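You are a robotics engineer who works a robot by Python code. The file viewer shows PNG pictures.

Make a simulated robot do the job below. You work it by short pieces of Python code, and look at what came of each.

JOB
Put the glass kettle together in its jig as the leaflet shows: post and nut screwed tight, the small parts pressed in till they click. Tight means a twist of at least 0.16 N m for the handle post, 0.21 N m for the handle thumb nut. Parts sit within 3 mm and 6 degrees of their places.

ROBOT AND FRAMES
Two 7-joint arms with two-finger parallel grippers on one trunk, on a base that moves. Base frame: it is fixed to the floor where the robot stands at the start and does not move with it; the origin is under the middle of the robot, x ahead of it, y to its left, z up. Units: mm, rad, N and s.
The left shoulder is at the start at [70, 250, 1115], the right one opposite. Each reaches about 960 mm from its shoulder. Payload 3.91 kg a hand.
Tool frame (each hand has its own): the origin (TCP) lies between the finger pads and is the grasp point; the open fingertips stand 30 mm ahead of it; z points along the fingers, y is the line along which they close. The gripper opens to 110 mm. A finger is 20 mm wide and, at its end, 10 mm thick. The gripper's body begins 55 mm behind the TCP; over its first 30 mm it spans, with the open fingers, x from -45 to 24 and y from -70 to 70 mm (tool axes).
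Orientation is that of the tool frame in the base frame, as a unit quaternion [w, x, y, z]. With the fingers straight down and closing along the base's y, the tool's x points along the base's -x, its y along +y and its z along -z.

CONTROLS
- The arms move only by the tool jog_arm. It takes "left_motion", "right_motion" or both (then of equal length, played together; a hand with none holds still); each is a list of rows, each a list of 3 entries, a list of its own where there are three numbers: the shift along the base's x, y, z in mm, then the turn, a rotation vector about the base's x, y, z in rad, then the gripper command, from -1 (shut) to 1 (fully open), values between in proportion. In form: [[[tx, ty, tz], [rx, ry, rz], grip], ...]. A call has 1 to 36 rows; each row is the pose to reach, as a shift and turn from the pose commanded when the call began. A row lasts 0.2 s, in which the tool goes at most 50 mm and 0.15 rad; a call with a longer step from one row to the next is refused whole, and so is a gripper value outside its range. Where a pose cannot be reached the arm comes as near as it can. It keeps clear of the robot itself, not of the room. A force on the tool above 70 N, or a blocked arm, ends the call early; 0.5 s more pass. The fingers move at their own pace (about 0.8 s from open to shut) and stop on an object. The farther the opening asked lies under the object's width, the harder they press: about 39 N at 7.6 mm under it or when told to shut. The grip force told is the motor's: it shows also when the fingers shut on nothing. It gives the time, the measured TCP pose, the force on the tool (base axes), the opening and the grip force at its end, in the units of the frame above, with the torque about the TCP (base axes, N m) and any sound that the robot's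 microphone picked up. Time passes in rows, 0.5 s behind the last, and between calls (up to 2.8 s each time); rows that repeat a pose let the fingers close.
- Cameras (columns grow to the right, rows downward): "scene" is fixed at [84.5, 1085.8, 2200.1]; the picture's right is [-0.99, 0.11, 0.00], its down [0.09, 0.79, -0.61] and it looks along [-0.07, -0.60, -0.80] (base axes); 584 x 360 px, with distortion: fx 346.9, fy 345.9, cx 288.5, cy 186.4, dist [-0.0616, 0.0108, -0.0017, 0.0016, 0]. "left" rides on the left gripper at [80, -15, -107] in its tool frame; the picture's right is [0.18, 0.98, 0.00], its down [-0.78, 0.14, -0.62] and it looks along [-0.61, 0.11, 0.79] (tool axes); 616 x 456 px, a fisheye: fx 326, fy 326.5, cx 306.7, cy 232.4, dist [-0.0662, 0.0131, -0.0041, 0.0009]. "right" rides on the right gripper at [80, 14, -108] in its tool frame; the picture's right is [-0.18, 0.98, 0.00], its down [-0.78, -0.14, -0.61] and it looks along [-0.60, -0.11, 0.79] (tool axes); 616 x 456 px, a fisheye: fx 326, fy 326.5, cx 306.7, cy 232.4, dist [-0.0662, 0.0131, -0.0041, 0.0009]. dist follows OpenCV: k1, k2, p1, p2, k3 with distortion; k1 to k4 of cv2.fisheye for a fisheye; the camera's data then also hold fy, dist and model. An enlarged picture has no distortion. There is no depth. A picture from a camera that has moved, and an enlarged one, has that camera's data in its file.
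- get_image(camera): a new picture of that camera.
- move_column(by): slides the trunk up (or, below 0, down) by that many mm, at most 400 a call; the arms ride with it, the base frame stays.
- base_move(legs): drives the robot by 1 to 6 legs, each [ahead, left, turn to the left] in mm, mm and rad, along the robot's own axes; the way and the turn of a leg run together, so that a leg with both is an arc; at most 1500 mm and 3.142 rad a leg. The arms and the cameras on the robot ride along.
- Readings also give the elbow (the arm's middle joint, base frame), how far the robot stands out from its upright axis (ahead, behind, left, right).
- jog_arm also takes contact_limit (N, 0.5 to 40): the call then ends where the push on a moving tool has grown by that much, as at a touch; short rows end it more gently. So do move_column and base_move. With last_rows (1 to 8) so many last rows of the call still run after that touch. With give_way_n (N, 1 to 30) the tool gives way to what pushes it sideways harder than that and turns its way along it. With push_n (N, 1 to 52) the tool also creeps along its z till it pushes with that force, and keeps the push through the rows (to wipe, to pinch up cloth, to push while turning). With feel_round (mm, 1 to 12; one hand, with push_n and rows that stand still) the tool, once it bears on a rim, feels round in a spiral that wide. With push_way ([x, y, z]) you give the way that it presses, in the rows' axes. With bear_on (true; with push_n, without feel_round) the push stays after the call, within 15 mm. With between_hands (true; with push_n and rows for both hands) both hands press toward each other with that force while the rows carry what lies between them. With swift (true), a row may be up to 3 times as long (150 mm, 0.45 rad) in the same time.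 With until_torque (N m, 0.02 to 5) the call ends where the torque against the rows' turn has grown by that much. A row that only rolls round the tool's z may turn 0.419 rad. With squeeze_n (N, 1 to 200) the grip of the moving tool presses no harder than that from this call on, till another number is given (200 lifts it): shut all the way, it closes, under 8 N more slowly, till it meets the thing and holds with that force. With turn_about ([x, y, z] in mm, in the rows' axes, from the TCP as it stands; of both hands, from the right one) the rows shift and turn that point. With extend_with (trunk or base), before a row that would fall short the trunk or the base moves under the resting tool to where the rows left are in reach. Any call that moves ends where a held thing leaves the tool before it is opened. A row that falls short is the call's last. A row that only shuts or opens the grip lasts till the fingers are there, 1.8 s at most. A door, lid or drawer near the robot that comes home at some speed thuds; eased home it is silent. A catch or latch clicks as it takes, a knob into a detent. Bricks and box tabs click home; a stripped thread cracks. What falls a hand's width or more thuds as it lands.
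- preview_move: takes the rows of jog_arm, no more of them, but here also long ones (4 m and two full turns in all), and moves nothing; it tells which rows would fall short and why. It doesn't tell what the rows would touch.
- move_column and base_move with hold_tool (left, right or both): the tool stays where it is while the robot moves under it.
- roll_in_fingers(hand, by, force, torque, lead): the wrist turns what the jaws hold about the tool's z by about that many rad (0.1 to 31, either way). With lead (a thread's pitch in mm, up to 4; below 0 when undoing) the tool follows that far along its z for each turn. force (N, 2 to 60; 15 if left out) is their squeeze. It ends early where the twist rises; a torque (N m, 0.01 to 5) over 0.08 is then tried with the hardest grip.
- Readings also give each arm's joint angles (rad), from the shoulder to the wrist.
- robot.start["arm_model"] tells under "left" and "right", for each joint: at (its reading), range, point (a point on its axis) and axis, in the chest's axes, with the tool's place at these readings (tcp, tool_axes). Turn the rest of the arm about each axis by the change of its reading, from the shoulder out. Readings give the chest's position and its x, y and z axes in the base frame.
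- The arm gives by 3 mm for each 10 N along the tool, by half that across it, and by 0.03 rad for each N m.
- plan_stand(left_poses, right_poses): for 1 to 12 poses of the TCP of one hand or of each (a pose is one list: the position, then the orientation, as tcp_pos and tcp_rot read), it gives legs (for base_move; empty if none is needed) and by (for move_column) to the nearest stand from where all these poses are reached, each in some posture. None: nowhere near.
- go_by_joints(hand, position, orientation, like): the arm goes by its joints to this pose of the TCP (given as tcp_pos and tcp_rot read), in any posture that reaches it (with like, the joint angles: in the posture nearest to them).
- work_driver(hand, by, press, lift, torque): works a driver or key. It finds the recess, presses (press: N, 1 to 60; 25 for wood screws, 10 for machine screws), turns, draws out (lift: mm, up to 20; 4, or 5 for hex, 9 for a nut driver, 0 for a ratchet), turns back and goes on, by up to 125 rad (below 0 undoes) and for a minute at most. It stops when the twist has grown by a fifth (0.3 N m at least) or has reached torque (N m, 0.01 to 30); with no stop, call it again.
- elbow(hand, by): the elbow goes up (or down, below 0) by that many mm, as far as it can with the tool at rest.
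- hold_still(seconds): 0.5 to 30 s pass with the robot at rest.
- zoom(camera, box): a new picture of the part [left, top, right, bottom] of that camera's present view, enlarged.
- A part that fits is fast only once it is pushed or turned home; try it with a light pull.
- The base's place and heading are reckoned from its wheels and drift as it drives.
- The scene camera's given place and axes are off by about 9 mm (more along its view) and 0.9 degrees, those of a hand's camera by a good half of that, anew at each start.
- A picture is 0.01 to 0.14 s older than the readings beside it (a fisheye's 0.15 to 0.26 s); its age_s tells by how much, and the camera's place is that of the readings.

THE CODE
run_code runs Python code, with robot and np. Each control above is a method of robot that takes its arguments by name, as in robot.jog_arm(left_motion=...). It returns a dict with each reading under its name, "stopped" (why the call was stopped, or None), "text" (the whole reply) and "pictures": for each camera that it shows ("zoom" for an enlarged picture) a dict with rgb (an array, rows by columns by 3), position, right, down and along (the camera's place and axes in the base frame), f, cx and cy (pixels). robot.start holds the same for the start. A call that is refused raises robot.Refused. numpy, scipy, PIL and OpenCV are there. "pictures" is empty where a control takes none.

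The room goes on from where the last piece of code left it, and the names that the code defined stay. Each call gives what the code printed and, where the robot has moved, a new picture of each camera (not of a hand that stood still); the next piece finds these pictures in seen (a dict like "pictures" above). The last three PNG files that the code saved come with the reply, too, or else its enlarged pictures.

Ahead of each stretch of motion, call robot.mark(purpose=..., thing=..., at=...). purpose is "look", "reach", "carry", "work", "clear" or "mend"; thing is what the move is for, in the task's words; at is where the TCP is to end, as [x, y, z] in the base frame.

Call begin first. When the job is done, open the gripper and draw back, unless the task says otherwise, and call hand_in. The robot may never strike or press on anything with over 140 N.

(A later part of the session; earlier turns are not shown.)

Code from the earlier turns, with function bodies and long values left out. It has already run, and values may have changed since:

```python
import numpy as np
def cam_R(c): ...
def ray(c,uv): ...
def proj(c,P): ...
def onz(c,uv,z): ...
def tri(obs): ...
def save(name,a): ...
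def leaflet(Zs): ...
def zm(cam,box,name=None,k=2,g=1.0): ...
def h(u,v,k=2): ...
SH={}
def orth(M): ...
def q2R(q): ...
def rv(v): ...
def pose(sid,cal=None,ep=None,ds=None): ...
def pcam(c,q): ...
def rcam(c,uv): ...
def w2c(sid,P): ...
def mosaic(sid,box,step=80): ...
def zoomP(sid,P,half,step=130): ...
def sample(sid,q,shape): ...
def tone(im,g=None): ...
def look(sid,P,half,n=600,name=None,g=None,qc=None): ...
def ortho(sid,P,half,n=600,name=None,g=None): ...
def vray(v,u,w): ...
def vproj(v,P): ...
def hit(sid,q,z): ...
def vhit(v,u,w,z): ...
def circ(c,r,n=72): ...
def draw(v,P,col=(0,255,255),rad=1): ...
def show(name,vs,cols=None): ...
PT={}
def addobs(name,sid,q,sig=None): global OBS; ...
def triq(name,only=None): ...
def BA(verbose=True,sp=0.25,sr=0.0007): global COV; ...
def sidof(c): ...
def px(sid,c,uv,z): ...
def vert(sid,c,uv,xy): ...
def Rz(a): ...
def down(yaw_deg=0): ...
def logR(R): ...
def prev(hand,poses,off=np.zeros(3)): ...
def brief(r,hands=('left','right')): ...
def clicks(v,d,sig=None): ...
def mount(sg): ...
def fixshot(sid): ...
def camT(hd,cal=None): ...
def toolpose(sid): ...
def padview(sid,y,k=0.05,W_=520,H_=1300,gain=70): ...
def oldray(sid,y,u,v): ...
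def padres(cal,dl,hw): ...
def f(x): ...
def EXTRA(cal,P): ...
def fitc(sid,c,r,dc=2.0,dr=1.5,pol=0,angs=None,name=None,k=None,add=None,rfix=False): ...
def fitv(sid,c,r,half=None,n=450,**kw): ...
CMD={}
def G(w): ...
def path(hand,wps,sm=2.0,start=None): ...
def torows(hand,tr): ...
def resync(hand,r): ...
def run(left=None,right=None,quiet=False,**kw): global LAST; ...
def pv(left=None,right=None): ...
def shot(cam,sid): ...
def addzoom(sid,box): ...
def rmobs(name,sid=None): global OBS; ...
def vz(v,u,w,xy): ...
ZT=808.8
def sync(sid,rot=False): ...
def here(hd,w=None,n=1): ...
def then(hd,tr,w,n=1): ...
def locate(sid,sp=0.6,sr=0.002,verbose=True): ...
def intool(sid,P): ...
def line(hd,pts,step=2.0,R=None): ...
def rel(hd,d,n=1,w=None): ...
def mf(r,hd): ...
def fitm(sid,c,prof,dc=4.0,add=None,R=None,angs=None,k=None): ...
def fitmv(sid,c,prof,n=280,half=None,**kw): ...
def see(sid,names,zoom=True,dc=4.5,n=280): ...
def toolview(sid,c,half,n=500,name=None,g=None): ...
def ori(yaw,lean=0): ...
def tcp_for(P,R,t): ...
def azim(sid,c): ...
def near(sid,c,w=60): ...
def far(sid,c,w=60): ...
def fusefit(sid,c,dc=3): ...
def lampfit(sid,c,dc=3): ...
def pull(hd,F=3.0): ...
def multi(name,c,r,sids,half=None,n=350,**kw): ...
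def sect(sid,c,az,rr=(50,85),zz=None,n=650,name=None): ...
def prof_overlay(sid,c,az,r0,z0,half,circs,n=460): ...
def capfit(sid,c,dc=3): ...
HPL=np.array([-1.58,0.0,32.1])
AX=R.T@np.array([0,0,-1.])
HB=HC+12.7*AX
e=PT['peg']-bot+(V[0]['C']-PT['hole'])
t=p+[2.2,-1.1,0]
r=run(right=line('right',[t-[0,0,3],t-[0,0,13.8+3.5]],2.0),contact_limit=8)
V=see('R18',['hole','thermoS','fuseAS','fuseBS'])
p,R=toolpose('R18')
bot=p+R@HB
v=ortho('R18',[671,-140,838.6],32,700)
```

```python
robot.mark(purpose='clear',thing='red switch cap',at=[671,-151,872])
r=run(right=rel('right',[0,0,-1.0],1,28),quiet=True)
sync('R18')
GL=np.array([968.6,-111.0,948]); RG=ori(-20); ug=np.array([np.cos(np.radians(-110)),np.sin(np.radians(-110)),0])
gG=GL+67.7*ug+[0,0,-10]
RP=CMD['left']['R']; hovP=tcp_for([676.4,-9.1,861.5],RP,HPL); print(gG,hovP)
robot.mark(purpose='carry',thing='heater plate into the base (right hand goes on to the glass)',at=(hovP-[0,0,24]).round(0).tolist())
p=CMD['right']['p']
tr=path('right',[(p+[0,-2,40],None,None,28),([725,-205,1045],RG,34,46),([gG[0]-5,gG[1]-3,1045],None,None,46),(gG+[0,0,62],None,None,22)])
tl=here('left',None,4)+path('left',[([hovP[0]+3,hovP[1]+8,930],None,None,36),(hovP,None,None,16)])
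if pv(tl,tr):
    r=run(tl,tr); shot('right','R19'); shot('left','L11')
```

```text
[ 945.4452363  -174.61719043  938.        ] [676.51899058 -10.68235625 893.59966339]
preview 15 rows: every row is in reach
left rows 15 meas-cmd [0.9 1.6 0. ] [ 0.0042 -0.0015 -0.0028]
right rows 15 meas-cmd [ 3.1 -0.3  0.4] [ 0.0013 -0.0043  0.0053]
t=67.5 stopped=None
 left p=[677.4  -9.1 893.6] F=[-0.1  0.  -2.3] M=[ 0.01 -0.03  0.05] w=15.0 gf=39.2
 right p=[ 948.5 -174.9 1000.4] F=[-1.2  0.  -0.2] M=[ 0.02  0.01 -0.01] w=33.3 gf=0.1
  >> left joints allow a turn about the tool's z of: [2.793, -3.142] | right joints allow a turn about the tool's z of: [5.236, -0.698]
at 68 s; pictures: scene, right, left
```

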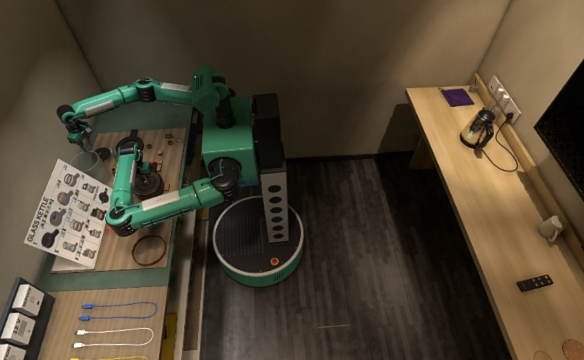

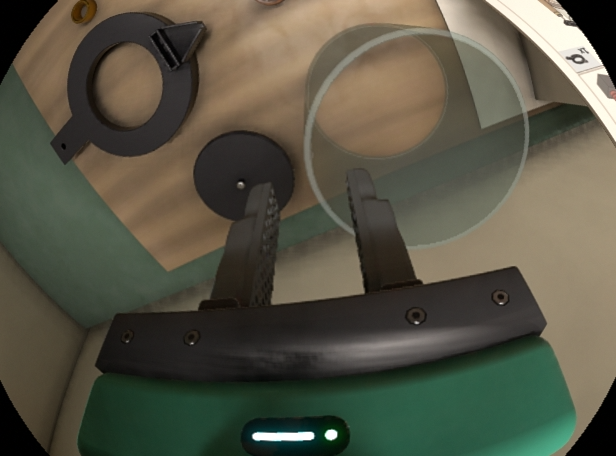

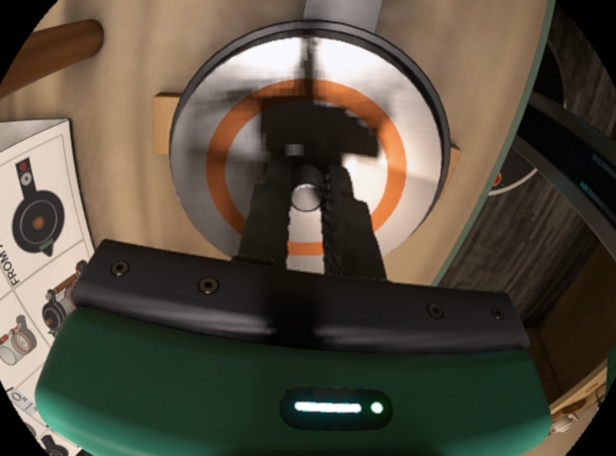

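```python
mosaic('L11',[150,5,465,265],110)
mosaic('R19',[295,15,540,255],90); mosaic('R19',[45,5,300,225],90)
p,R=toolpose('L11')
v=fitv('L11',p+R@HPL,50,n=700,half=85,dr=.6,dc=2); print('plate in tool',intool('L11',v['C']))
C,r_=fitc('L11',PT['rim'],76,dc=4,dr=1.5,angs=[(-190,10)]); print('rim',C,r_)
w=ortho('L11',C,85,700); draw(w,circ(C,r_,60)); draw(w,circ(C,70.5,60),(255,255,0))
show('a',[v,w])
```

```text
L11 [677.85  -8.1  861.49] r 49.97
plate in tool [-1.53030824 -0.00835246 32.09983333]
rim [675.81792537  -9.54912472 851.46290995] 75.925
at 68 s; pictures: a.png
```

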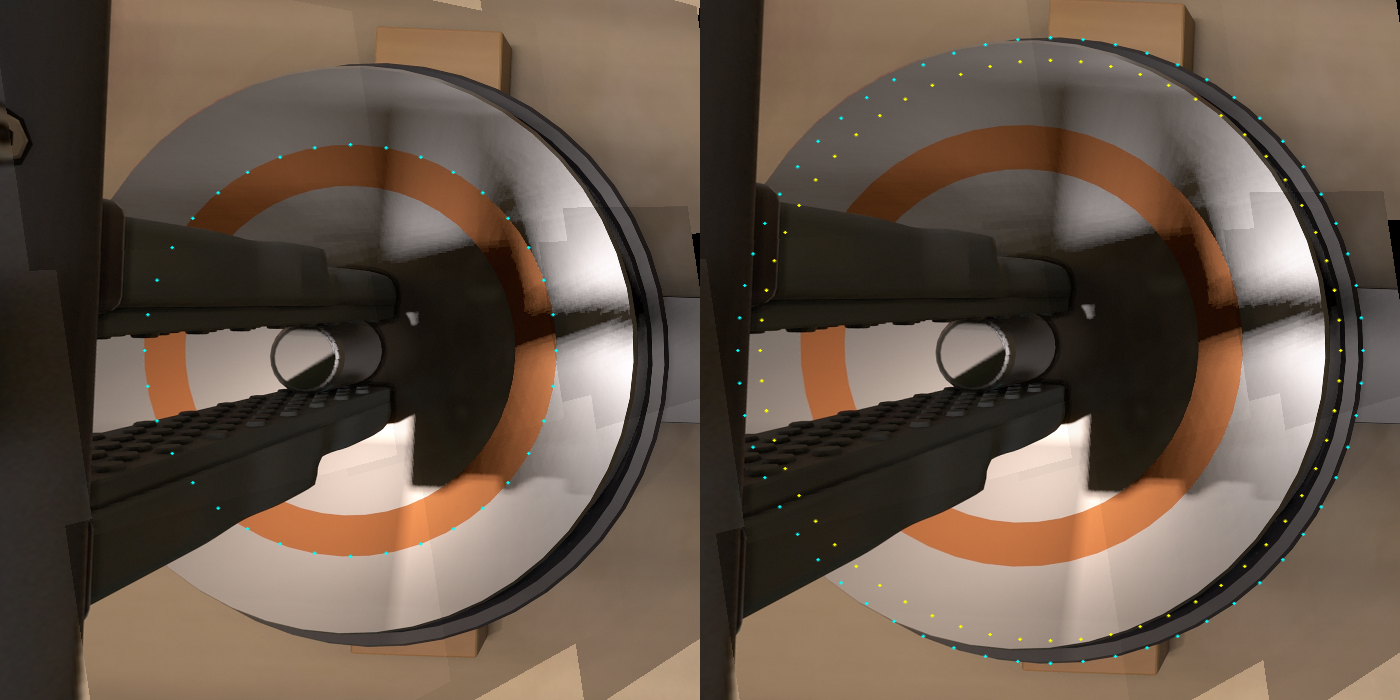

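```python
sync('L11')
p=CMD['left']['p']; t=p+[-2.05,-1.45,0]; z0=p[2]
r=run(left=line('left',[t-[0,0,3],t-[0,0,28]],4.0),contact_limit=4)
print('travel',z0-r['left_tcp_pos'][2])
shot('left','L12'); mosaic('L12',[140,0,475,265],120)
p,R=toolpose('L12')
v=fitv('L12',p+R@HPL,50,n=700,half=85,dr=.6,dc=2); print('plate in tool',intool('L12',v['C']))
C,r_=fitc('L12',PT['rim'],76,dc=4,dr=1.5); print('rim',C,r_)
w=ortho('L12',C,85,700); draw(w,circ(C,r_,60))
show('a',[v,w])
```

```text
left rows 8 meas-cmd [0.2 0.9 5.1] [ 0.0041 -0.0043 -0.0028]
t=69.7 stopped=stopped in row 8 (left hand): the force on the tool changed by as much as was asked; the commanded pose now lies on the row's line, as far along as the tool got
 left p=[676.  -10.3 870.7] F=[-0.7  0.3 -0.8] M=[-0.01 -0.07  0.06] w=15.0 gf=39.1
  >> left joints allow a turn about the tool's z of: [2.793, -3.142] | stopped in row 8 (left hand): the force on the tool changed by as much as was asked; the commanded pose now lies on the row's line, as far along as the tool got
travel 22.886527531288948
L12 [675.95  -8.49 838.68] r 49.97
plate in tool [-1.52626109 -0.05865314 32.09974827]
rim [675.98042537  -9.22412472 851.46290995] 75.775
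at 70 s; pictures: scene, left, a.png
```

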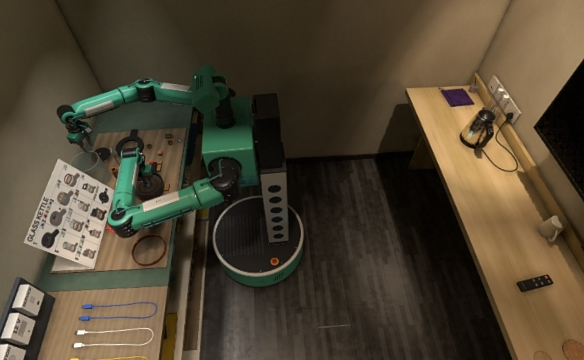

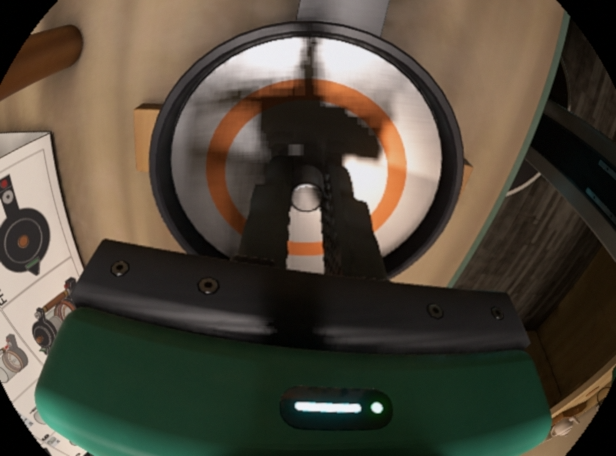

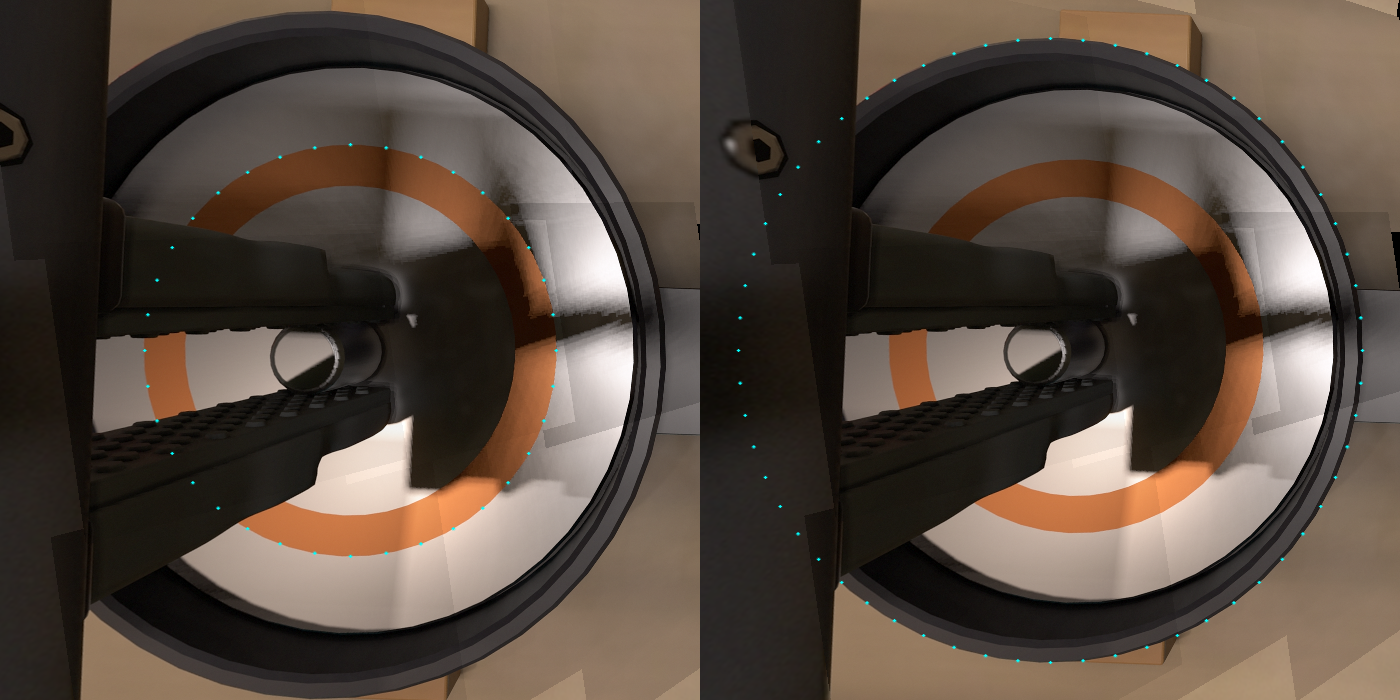

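```python
robot.mark(purpose='work',thing='heater plate: press home',at=[676,-10,870])
r=run(left=line('left',[CMD['left']['p']-[0,0,7]],2.0),contact_limit=10)
shot('left','L13'); mosaic('L13',[140,0,475,265],170)
p,R=toolpose('L13')
v=fitv('L13',p+R@HPL,50,n=300,half=85,dr=.6,dc=2); print('plate in tool',intool('L13',v['C']))
C,r_=fitc('L13',PT['rim'],76,dc=4,dr=1.5); print('rim',C,r_, 'rim z by scale',pose('L13')[0][2]-(pose('L13')[0][2]-C[2])*76/r_)
show('a',[v])
```

```text
left rows 4 meas-cmd [ 0.  -0.3  7. ] [0. 0. 0.]
t=71.1 stopped=stopped in row 4 (left hand): the force on the tool changed by as much as was asked; the commanded pose now lies on the row's line, as far along as the tool got
 left p=[676.  -10.6 870.7] F=[ 0.   0.8 -0.5] M=[-0.03 -0.08  0.01] w=15.0 gf=39.0
  >> left joints allow a turn about the tool's z of: [2.793, -3.142] | stopped in row 4 (left hand): the force on the tool changed by as much as was asked; the commanded pose now lies on the row's line, as far along as the tool got
L13 [675.92  -8.76 838.68] r 49.96
plate in tool [-1.51434351 -0.07170951 32.09968879]
rim [675.89292537  -9.23662472 851.46290995] 75.725 rim z by scale 851.0070320138186
at 71 s; pictures: scene, a.png
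```

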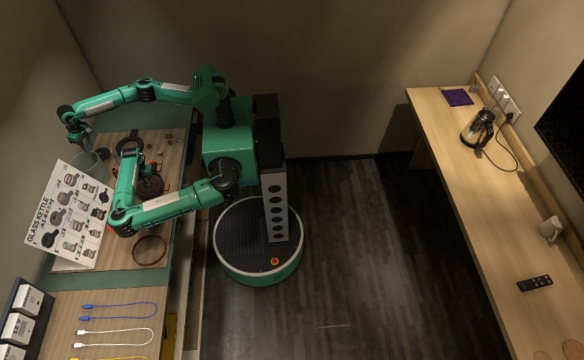

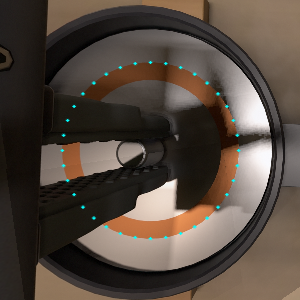

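```python
shot('right','R20'); SH['R20']['pics']=SH['R19']['pics']; print(SH['R20']['pt'],SH['R19']['pt'],CMD['right']['p'])
a=fitv('R19',[968.6,-111,948],69.7,n=700,half=80,dc=5,dr=2.0,pol=-1); 
print(fitc('R19',a['C'],65.7,dc=1,dr=2.0,pol=1))
b=fitv('R19',[968.6,-111,809],69.7,n=700,half=80,dc=5,dr=1.5,pol=1)
c=fitv('R19',[976.4,-269.5,825.3],50,n=300,dc=5,dr=1.2)
show('a',[a,b])
```

```text
[ 947.29872232 -174.54911579  999.80371783] [ 947.34800443 -174.43821341  999.69915058] [ 945.4452363  -174.61719043 1000.        ]
R19 [ 967.68 -110.81  948.  ] r 69.15
(array([ 967.660855, -110.69544 ,  948.      ]), np.float64(65.56648000000001))
R19 [ 967.44 -110.84  809.  ] r 68.87
R19 [ 976.21 -266.73  825.3 ] r 51.36
at 71 s; pictures: a.png
```

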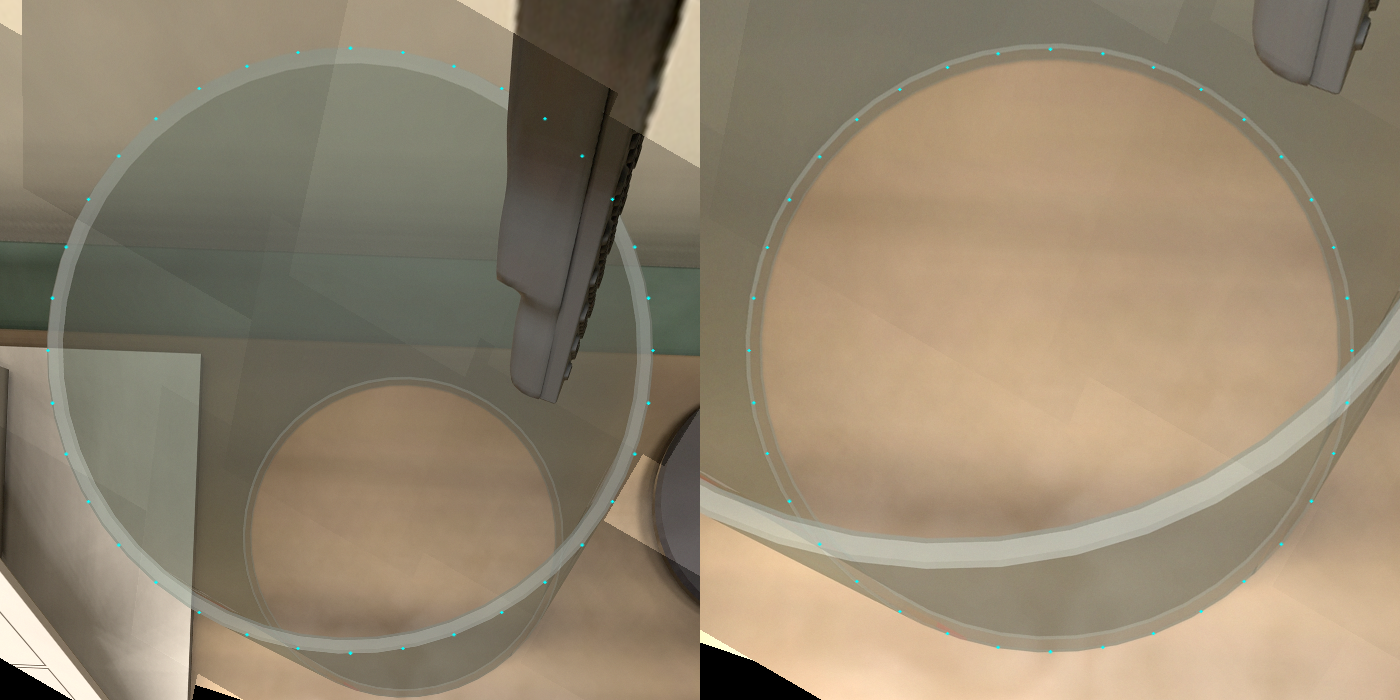

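```python
robot.mark(purpose='clear',thing='heater plate',at=[676,-10,871])
r=run(left=here('left',30),quiet=True)
sync('R19'); sync('L13')
GL=np.array([967.6,-110.8,948.0]); gG=GL+67.0*ug+[0,0,-10]
RG0=np.array([784.2,172.2,820.6])
robot.mark(purpose='reach',thing='seal ring (left hand) and glass (right hand)',at=[784,172,842])
p=CMD['left']['p']
tl=path('left',[(p+[0,2,45],None,None,25),([780,166,912],None,86,40),([784.2,172.2,880],None,None,18)])
tr=here('right',None,3)+path('right',[(gG,None,26,12)])
r=run(tl,tr); shot('left','L14'); shot('right','R21')
mosaic('L14',[150,10,470,265],110); mosaic('R21',[290,30,616,290],110)
a=fitv('L14',RG0,69.7,n=700,half=85,dc=5,dr=1.5); print(fitc('L14',a['C'],60.3,dc=1.5,dr=1.5))
b=fitv('R21',GL,69.2,n=700,half=85,dc=5,dr=1.0); print(intool('R21',b['C']))
show('a',[a,b])
```

```text
left rows 11 meas-cmd [ 0.  -0.2 -0.9] [-0.0028  0.0001  0.    ]
right rows 11 meas-cmd [ 0.2 -0.1  1.2] [ 0.0016 -0.0023  0.0033]
t=74.4 stopped=None
 left p=[784.2 172.  879.1] F=[ 0.2 -0.1 -0.4] M=[ 0.01  0.02 -0.01] w=85.2 gf=0.2
 right p=[ 944.9 -173.9  939.2] F=[ 0.3 -1.1 -0.4] M=[ 0.01 -0.01  0.  ] w=26.4 gf=0.0
  >> left joints allow a turn about the tool's z of: [2.269, -3.491] | right joints allow a turn about the tool's z of: [5.236, -0.698]
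L14 [785.18 171.37 820.6 ] r 69.79
(array([785.179745, 171.373775, 820.6     ]), np.float64(60.07335))
R21 [ 967.07 -111.83  948.  ] r 69.09
[-0.08996065 66.19719768 -8.75609481]
at 74 s; pictures: scene, right, left, a.png
```

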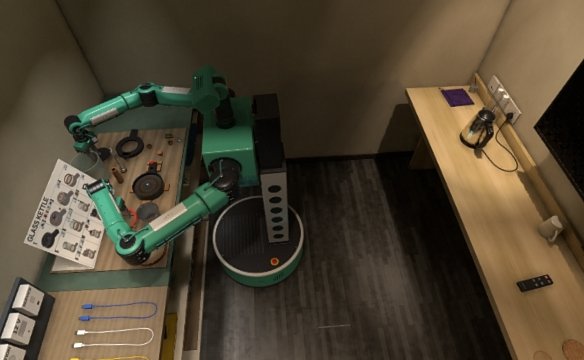

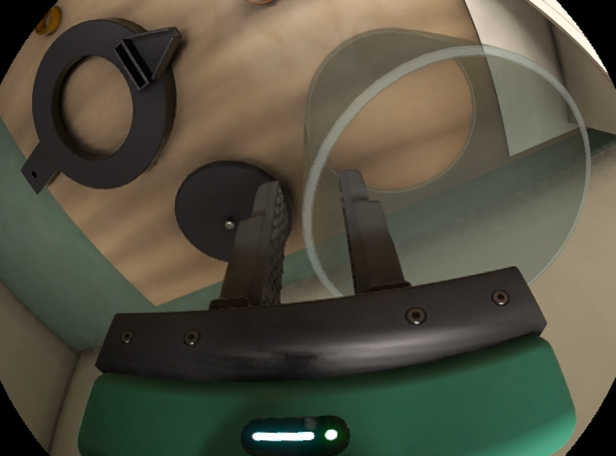

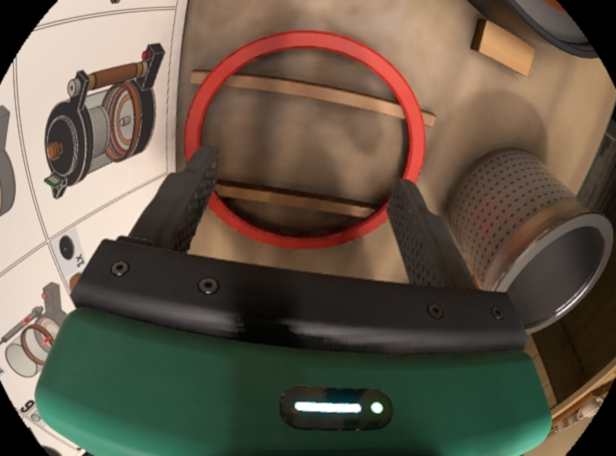

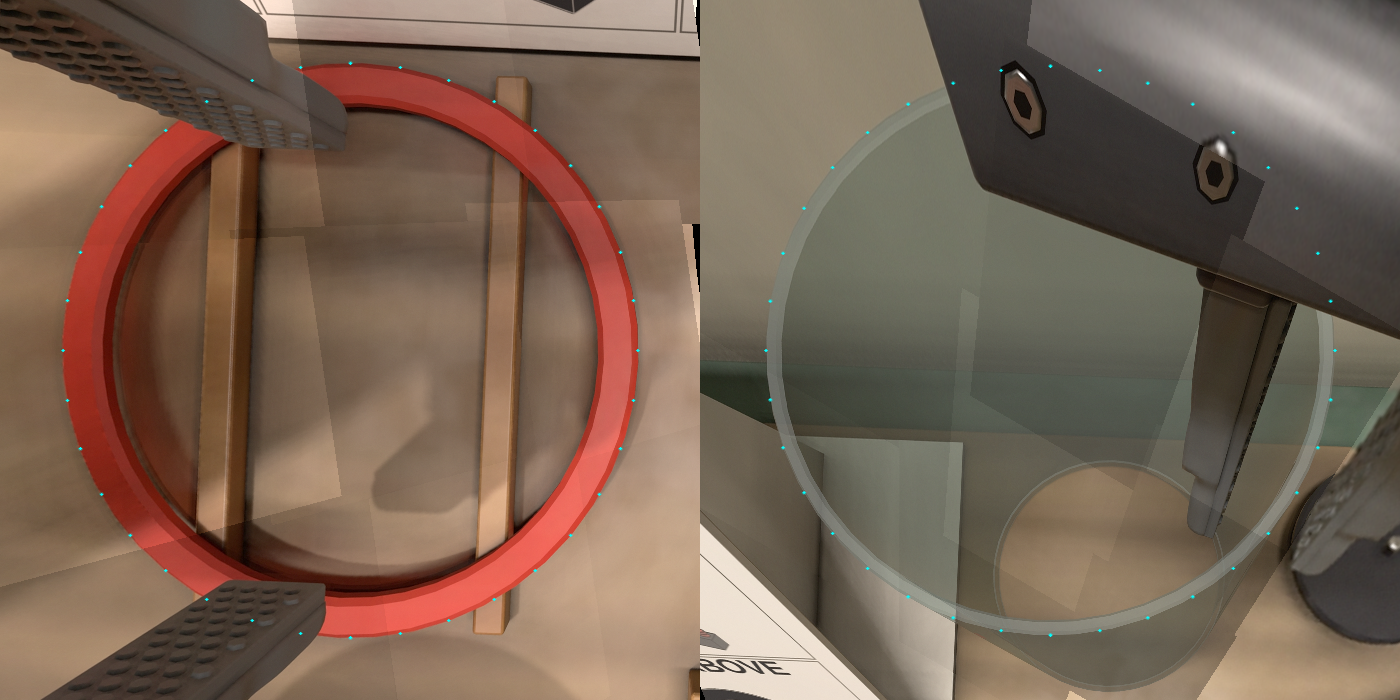

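```python
sync('L14'); sync('R21')
tl=path('left',[([785.2,171.4,842.6],None,90,14)])
tr=path('right',[(CMD['right']['p']+0.8*ug,None,14,0.3)])[:len(tl)]
r=run(tl,tr)
tl=[(CMD['left']['p'],CMD['left']['R'],G(w)) for w in(95,99,103,105,105)]
tr=[(CMD['right']['p'],CMD['right']['R'],G(w)) for w in(10,6,2,0,0)]
r=run(tl,tr)
shot('left','L15'); mosaic('L15',[120,10,500,290],130)
a=fitv('L15',[785.2,171.4,820.6],69.7,n=900,half=85,dc=5,dr=1.5); print(intool('L15',a['C'])); show('a',[a])
```

```text
left rows 5 meas-cmd [ 0.9  0.9 -0.6] [-0.0014  0.0014  0.    ]
right rows 5 meas-cmd [ 0.3  0.6 -1.1] [-0.0003 -0.002   0.0033]
t=75.8 stopped=None
 left p=[786.1 172.3 842. ] F=[ 0.5  0.3 -0.5] M=[-0.01 -0.03  0.  ] w=90.2 gf=0.1
 right p=[ 944.6 -174.2  938.1] F=[ 0.2  0.2 -0.3] M=[-0.01 -0.01 -0.01] w=13.3 gf=0.0
  >> left joints allow a turn about the tool's z of: [2.269, -3.665] | right joints allow a turn about the tool's z of: [5.236, -0.698]
left rows 5 meas-cmd [ 0.6  1.1 -0.7] [-0.0028  0.0001  0.    ]
right rows 5 meas-cmd [ 0.3  0.6 -1.4] [-0.0027 -0.0036  0.0033]
t=82.9 stopped=None
 left p=[785.8 172.5 841.9] F=[0.4 1.  0.9] M=[-0.05  0.06  0.04] w=100.4 gf=0.1
 right p=[ 944.6 -174.2  937.8] F=[-0.1 -2.4  1.5] M=[0.1  0.29 0.07] w=3.7 gf=38.9
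  >> left joints allow a turn about the tool's z of: [2.269, -3.665] | right joints allow a turn about the tool's z of: [5.236, -0.698]
L15 [785.39 170.73 820.6 ] r 69.67
[ 1.586826   -0.16042157 21.5965354 ]
at 83 s; pictures: scene, right, left, a.png
```

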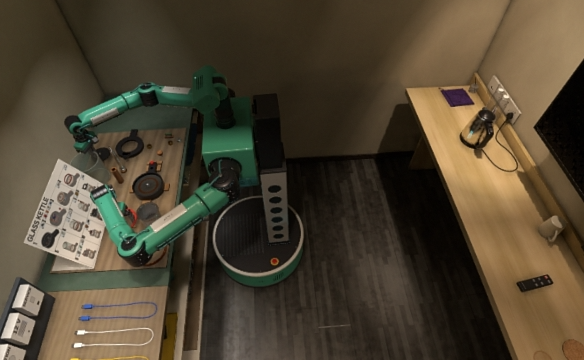

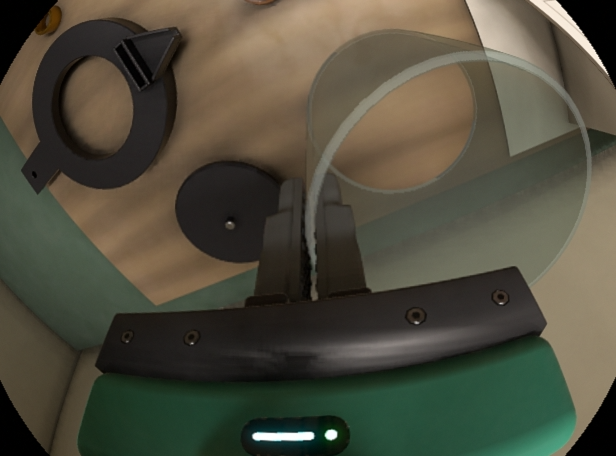

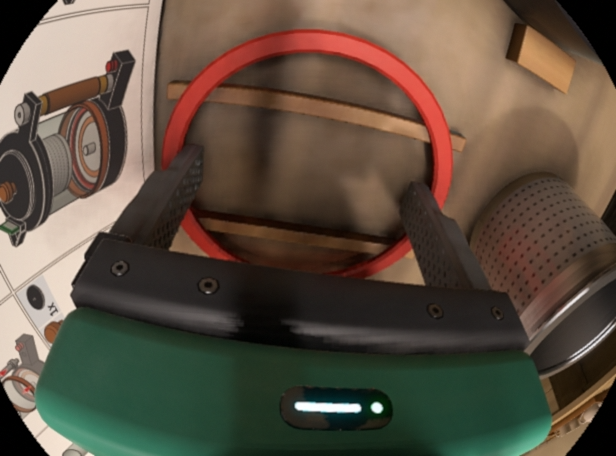

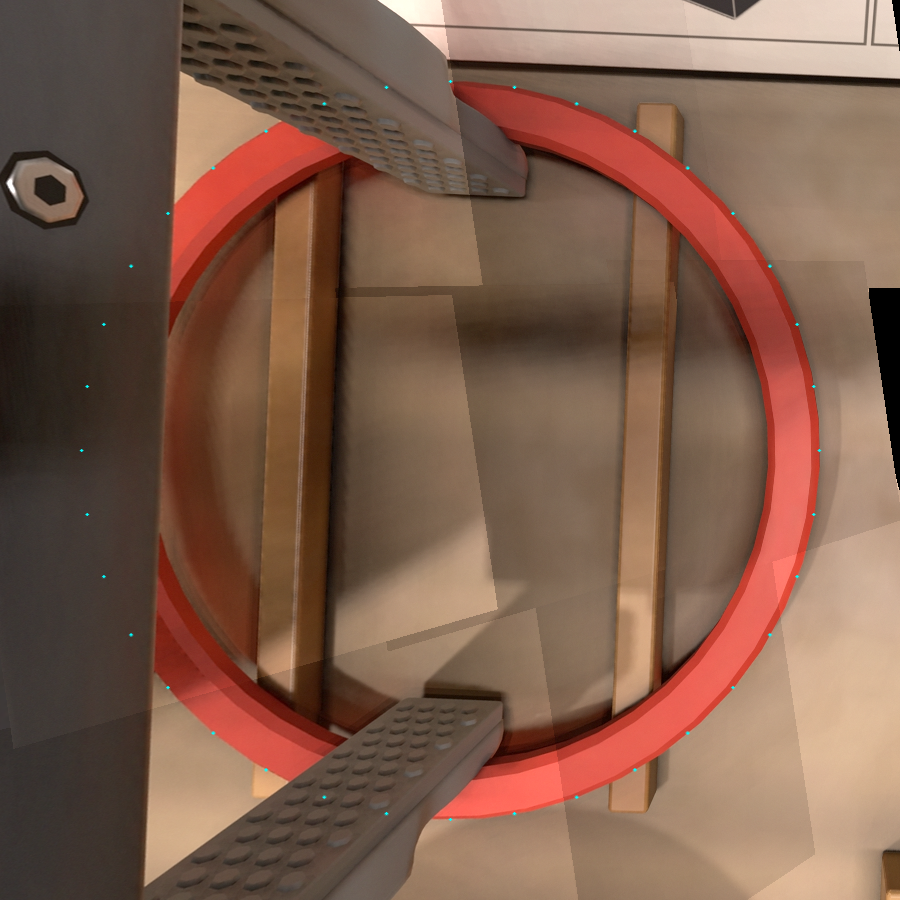

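```python
sync('L15')
robot.mark(purpose='carry',thing='seal ring into the base',at=[676,-8,870])
p=CMD['left']['p']
r=run(left=path('left',[(p+[-2,-2,24],None,None,10)]))
shot('left','L16'); mosaic('L16',[120,10,500,290],130)
p,R=toolpose('L16'); HR=np.array([1.59,-0.16,21.6])
a=fitv('L16',p+R@HR,69.7,n=700,half=85,dc=5,dr=1.5); print(intool('L16',a['C'])); show('a',[a])
```

```text
left rows 5 meas-cmd [ 1.1 -1.   0.6] [-0.0043 -0.0042 -0.    ]
t=84.2 stopped=None
 left p=[784.4 169.4 866.8] F=[ 0.4  0.  -0.1] M=[ 0.   -0.01 -0.05] w=100.4 gf=0.1
  >> left joints allow a turn about the tool's z of: [2.269, -3.491]
L16 [784.13 168.04 845.74] r 69.68
[ 1.53913849 -0.25164817 21.6002181 ]
at 84 s; pictures: scene, left, a.png
```

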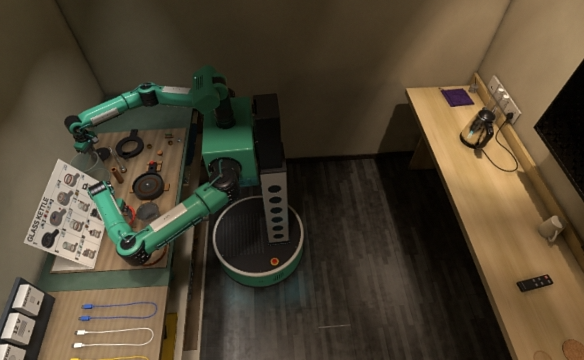

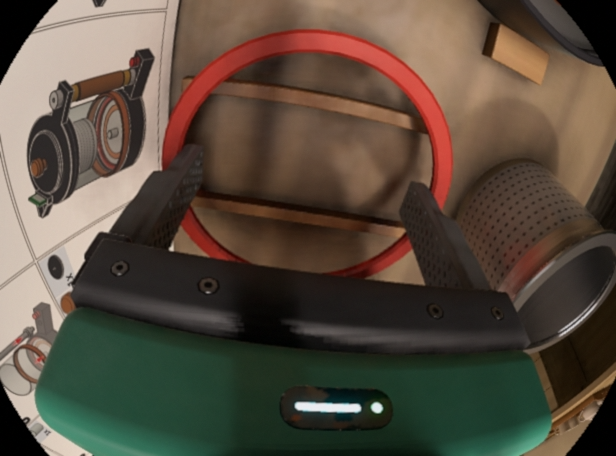

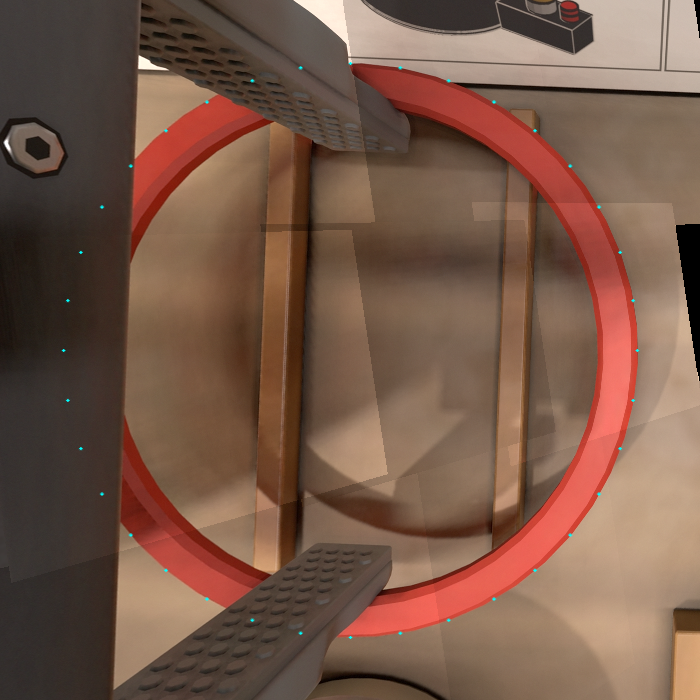

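```python
HR=np.array([1.54,-0.25,21.6]); sync('L16')
hov=tcp_for([676.0,-9.3,861.5],CMD['left']['R'],HR)
r=run(left=path('left',[([765,80,905],None,None,36),([hov[0]+2,hov[1]+2,903],None,None,36),(hov,None,None,14)]))
shot('left','L17'); mosaic('L17',[120,5,500,290],110)
p,R=toolpose('L17')
a=fitv('L17',p+R@HR,69.7,n=700,half=85,dc=1.5,dr=.4); print(intool('L17',a['C']))
b=fitv('L17',[676,-9,838.8],50,n=700,half=85,dc=5,dr=1.2)
C,r_=fitc('L17',PT['rim'],76,dc=4,dr=1.5,angs=[(-180,0)]); print('rim',C,r_); draw(b,circ(C,r_,60),(255,255,0))
show('a',[a,b])
```

```text
left rows 10 meas-cmd [-0.6 -0.5 -0.7] [-0.0015 -0.0042 -0.    ]
t=86.6 stopped=None
 left p=[675.2  -8.3 882.4] F=[ 0.6 -0.5 -0.4] M=[0.   0.   0.02] w=100.4 gf=0.0
  >> left joints allow a turn about the tool's z of: [2.793, -3.142]
L17 [676.19 -10.05 861.3 ] r 69.68
[ 1.63440793 -0.24816564 21.59996759]
L17 [676.14 -10.27 838.8 ] r 49.49
rim [676.28042537 -10.84912472 851.46290995] 74.9875
at 87 s; pictures: scene, left, a.png
```

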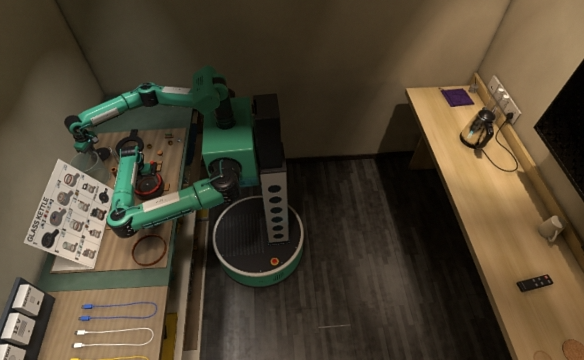

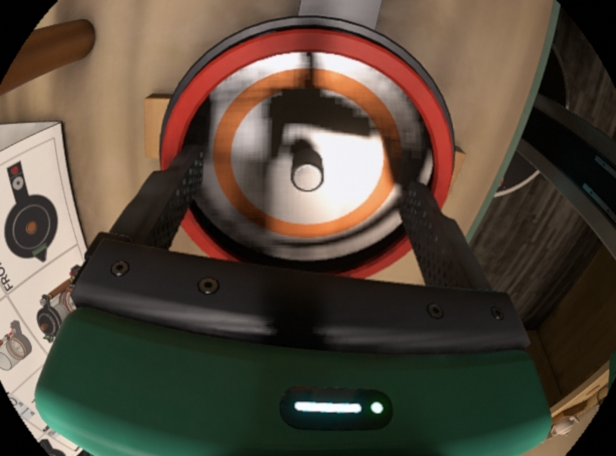

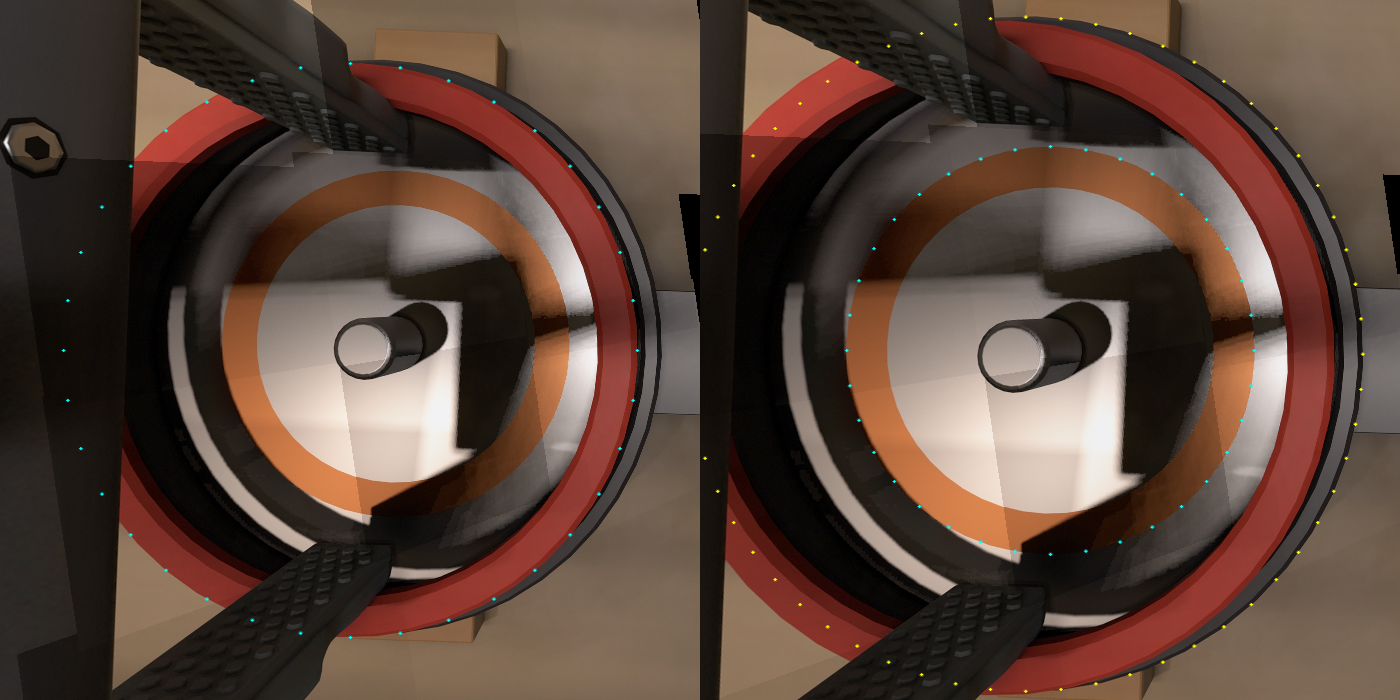

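```python
sync('L17')
p=CMD['left']['p']; t=p+[-0.1,0.25,0]; z0=p[2]
r=run(left=line('left',[t-[0,0,3],t-[0,0,17.5]],4.0),contact_limit=3)
print('travel',z0-r['left_tcp_pos'][2])
shot('left','L18'); mosaic('L18',[120,5,500,290],130)
p,R=toolpose('L18')
a=fitv('L18',p+R@HR,69.7,n=700,half=85,dc=2.5,dr=1.0); print(intool('L18',a['C']))
b=fitv('L18',[676,-9.5,837.5],50,n=700,half=85,dc=4,dr=1.2); print(intool('L18',b['C']))
show('a',[a,b])
```

```text
left rows 5 meas-cmd [-1.1  0.4  3.4] [-0.0015 -0.0042 -0.    ]
t=88.3 stopped=stopped in row 5 (left hand): the force on the tool changed by as much as was asked; the commanded pose now lies on the row's line, as far along as the tool got
 left p=[674.8  -7.8 868.8] F=[0.3 0.  0.7] M=[-0.02  0.07  0.01] w=100.4 gf=0.0
  >> left joints allow a turn about the tool's z of: [2.793, -3.142] | stopped in row 5 (left hand): the force on the tool changed by as much as was asked; the commanded pose now lies on the row's line, as far along as the tool got
travel 14.100469476156604
L18 [675.53  -9.44 847.46] r 69.77
[ 1.48329025 -0.11461384 21.59994498]
L18 [675.25  -8.75 837.5 ] r 50.35
[ 0.79935949  0.19297214 31.559927  ]
at 88 s; pictures: scene, left, a.png
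```

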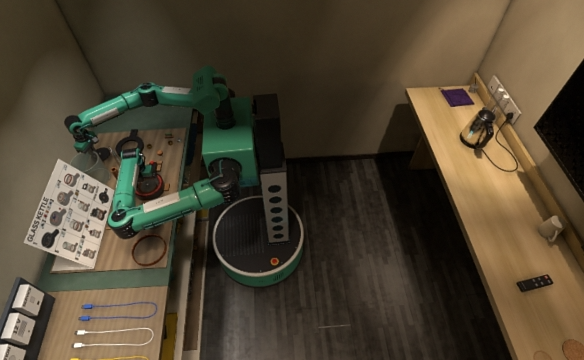

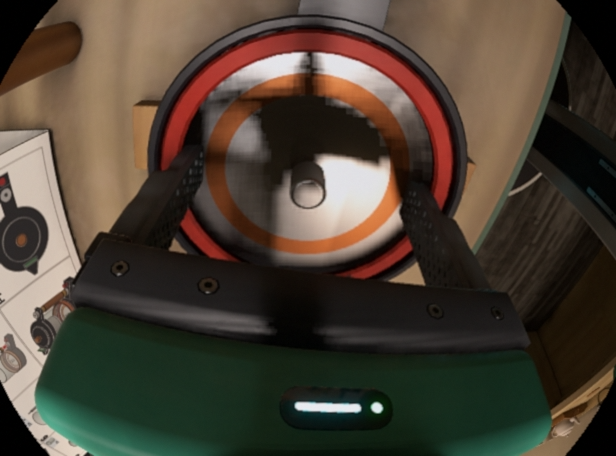

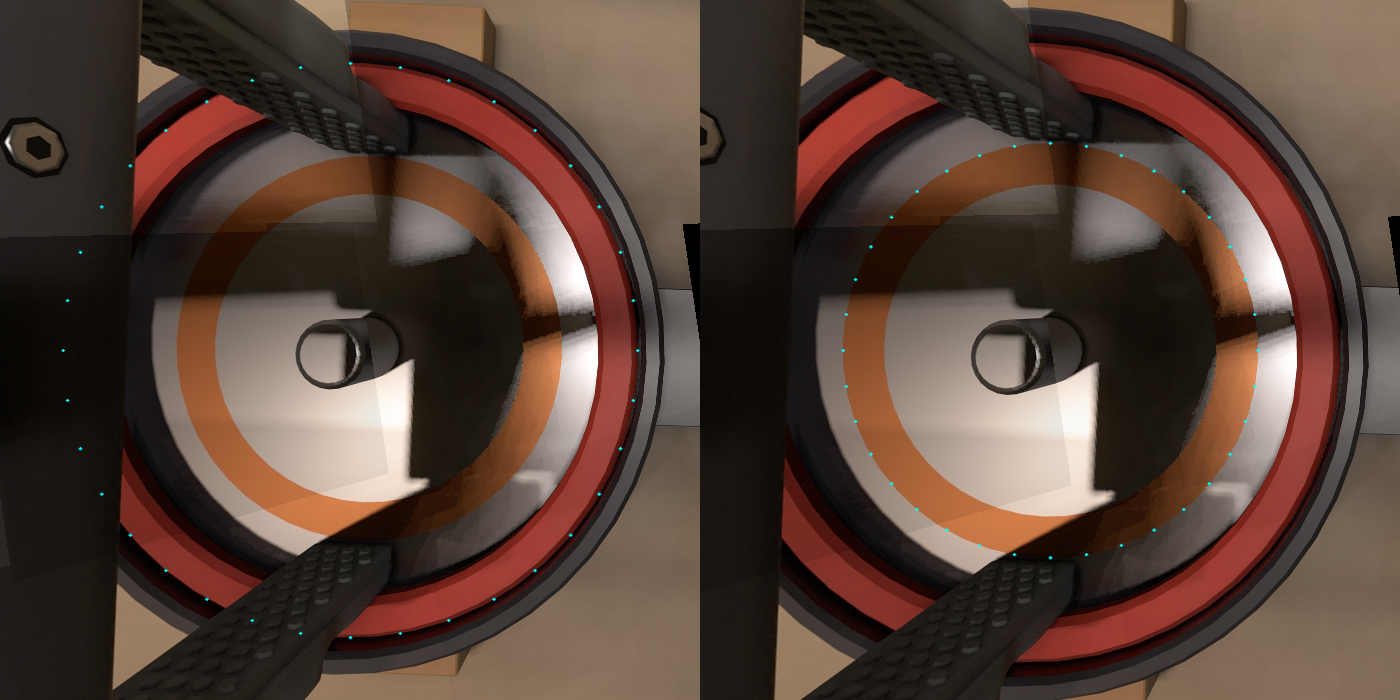

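```python
robot.mark(purpose='clear',thing='seal ring',at=[676,-8,870])
r=run(left=rel('left',[0,0,1.0],3,84))
shot('left','L19'); mosaic('L19',[120,5,500,290],130)
b=fitv('L19',[676,-9.5,838.4],50,n=700,half=85,dc=4,dr=1.2); p,_=pose('L19'); zp=p[2]-(p[2]-838.4)*50/b['r']; print('plate z',zp)
a=fitv('L19',[676,-9.5,zp+4],69.7,n=700,half=85,dc=3,dr=1.5); zr=p[2]-(p[2]-a['C'][2])*69.7/a['r']; print('ring z',zr,'over plate',zr-zp)
show('a',[a,b])
```

```text
left rows 3 meas-cmd [ 0.9 -0.6  0.9] [-0.0013  0.0043 -0.0028]
t=89.0 stopped=None
 left p=[675.7  -8.4 870.7] F=[0.5 0.3 0.6] M=[0.02 0.02 0.  ] w=83.7 gf=0.0
  >> left joints allow a turn about the tool's z of: [2.793, -3.142]
L19 [675.96  -9.29 838.4 ] r 50.39
plate z 839.4709076214499
L19 [675.58  -9.7  843.47] r 69.91
ring z 843.8667944111636 over plate 4.3958867897137
at 89 s; pictures: scene, left, a.png
```

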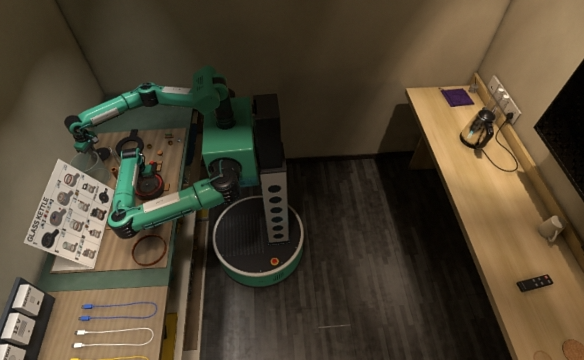

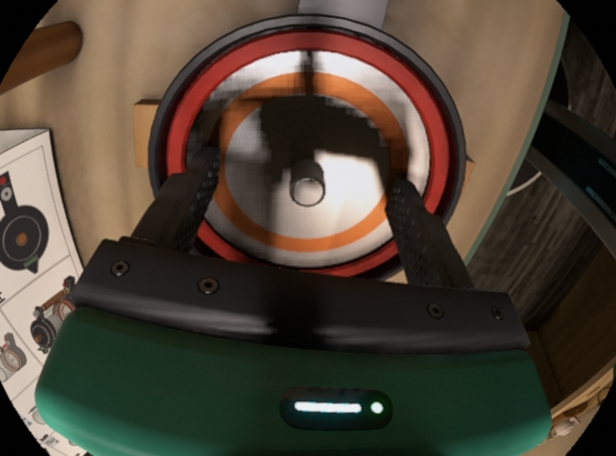

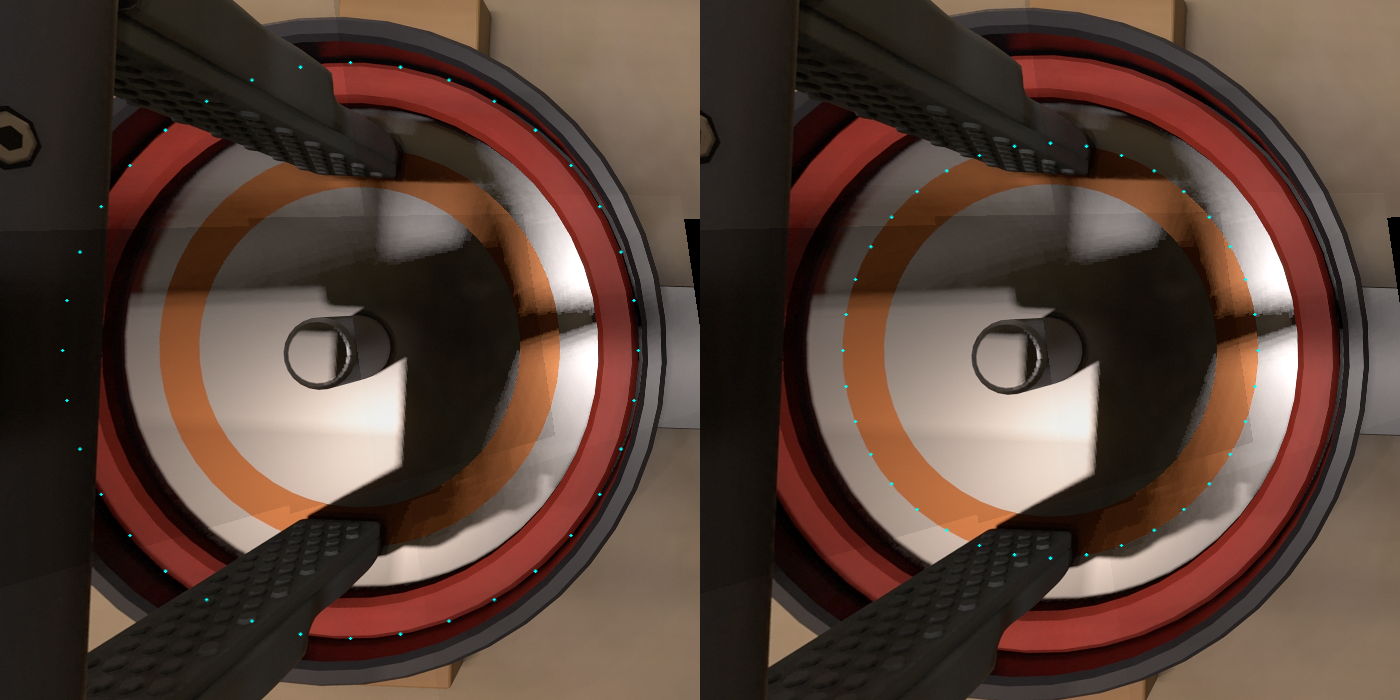

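```python
BC=np.array([635.8,338.6,ZT]); KC=np.array([676.2,-9.3,ZT]); WB=46
def uvec(a): return np.array([np.cos(np.radians(a)),np.sin(np.radians(a)),0])
def bandpose(c,a,lean,out=0,up=0,hc=6.0):
    R=ori(a-180,lean); rr=np.sqrt(77**2-(WB/2)**2)+out
    return tcp_for(np.array(c)+rr*uvec(a)+[0,0,hc+up],R,[-10,0,30]),R
def pvw(left=None,right=None):
    a={}
    N=max(len(x) for x in(left,right) if x)
    for hd,w in(('left',left),('right',right)):
        if w: w=list(w)+[w[-1]]*(N-len(w)); a[hd+'_motion']=torows(hd,[(np.array(p,float),R,0.0) for p,R in w])
    r=robot.preview_move(**a); print(r['text']); return r
cl=CMD['left']; cr=CMD['right']
for a0,a1 in((20,55),(10,50),(20,40)):
    L=[(cl['p']+[0,0,60],cl['R']),([760,200,930],ori(140)),bandpose(BC,a0,12,8,40),bandpose(BC,a0,12,8,40),bandpose(BC,a0,12,8,40),bandpose(BC,a0,12,8,40),bandpose(BC,a0,12,8,40),bandpose(BC,a0,12),bandpose((BC+KC)/2,(a0+a1)/2,20),bandpose(KC,a1,25)]
    Rr=[(cr['p'],cr['R']),(cr['p']+[0,0,200],cr['R']),([653,-73,1130],cr['R']),([653,-73,972],cr['R']),([640,-80,1040],cr['R']),([540,150,1000],ori(10)),bandpose(BC,a0+180,12,8,40),bandpose(BC,a0+180,12),bandpose((BC+KC)/2,(a0+a1)/2+180,20),bandpose(KC,a1+180,25)]
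    print(a0,a1); pvw(L,Rr)
```

```text
20 55
right hand would fall short: row 7, 8 (row 7: joint 2 at its end (1 is at the shoulder); short by 8.0 mm and 0.017 rad; another posture of the arm reaches the last pose; with extend_with the robot looks for a place from which the rows are in reach)
10 50
right hand would fall short: row 7, 8 (row 7: joint 2 at its end (1 is at the shoulder); short by 39.0 mm and 0.035 rad; another posture of the arm reaches the last pose; with extend_with the robot looks for a place from which the rows are in reach)
20 40
right hand would fall short: row 7, 8 (row 7: joint 2 at its end (1 is at the shoulder); short by 8.0 mm and 0.017 rad; another posture of the arm reaches the last pose; with extend_with the robot looks for a place from which the rows are in reach)
at 89 s; pictures: scene
```

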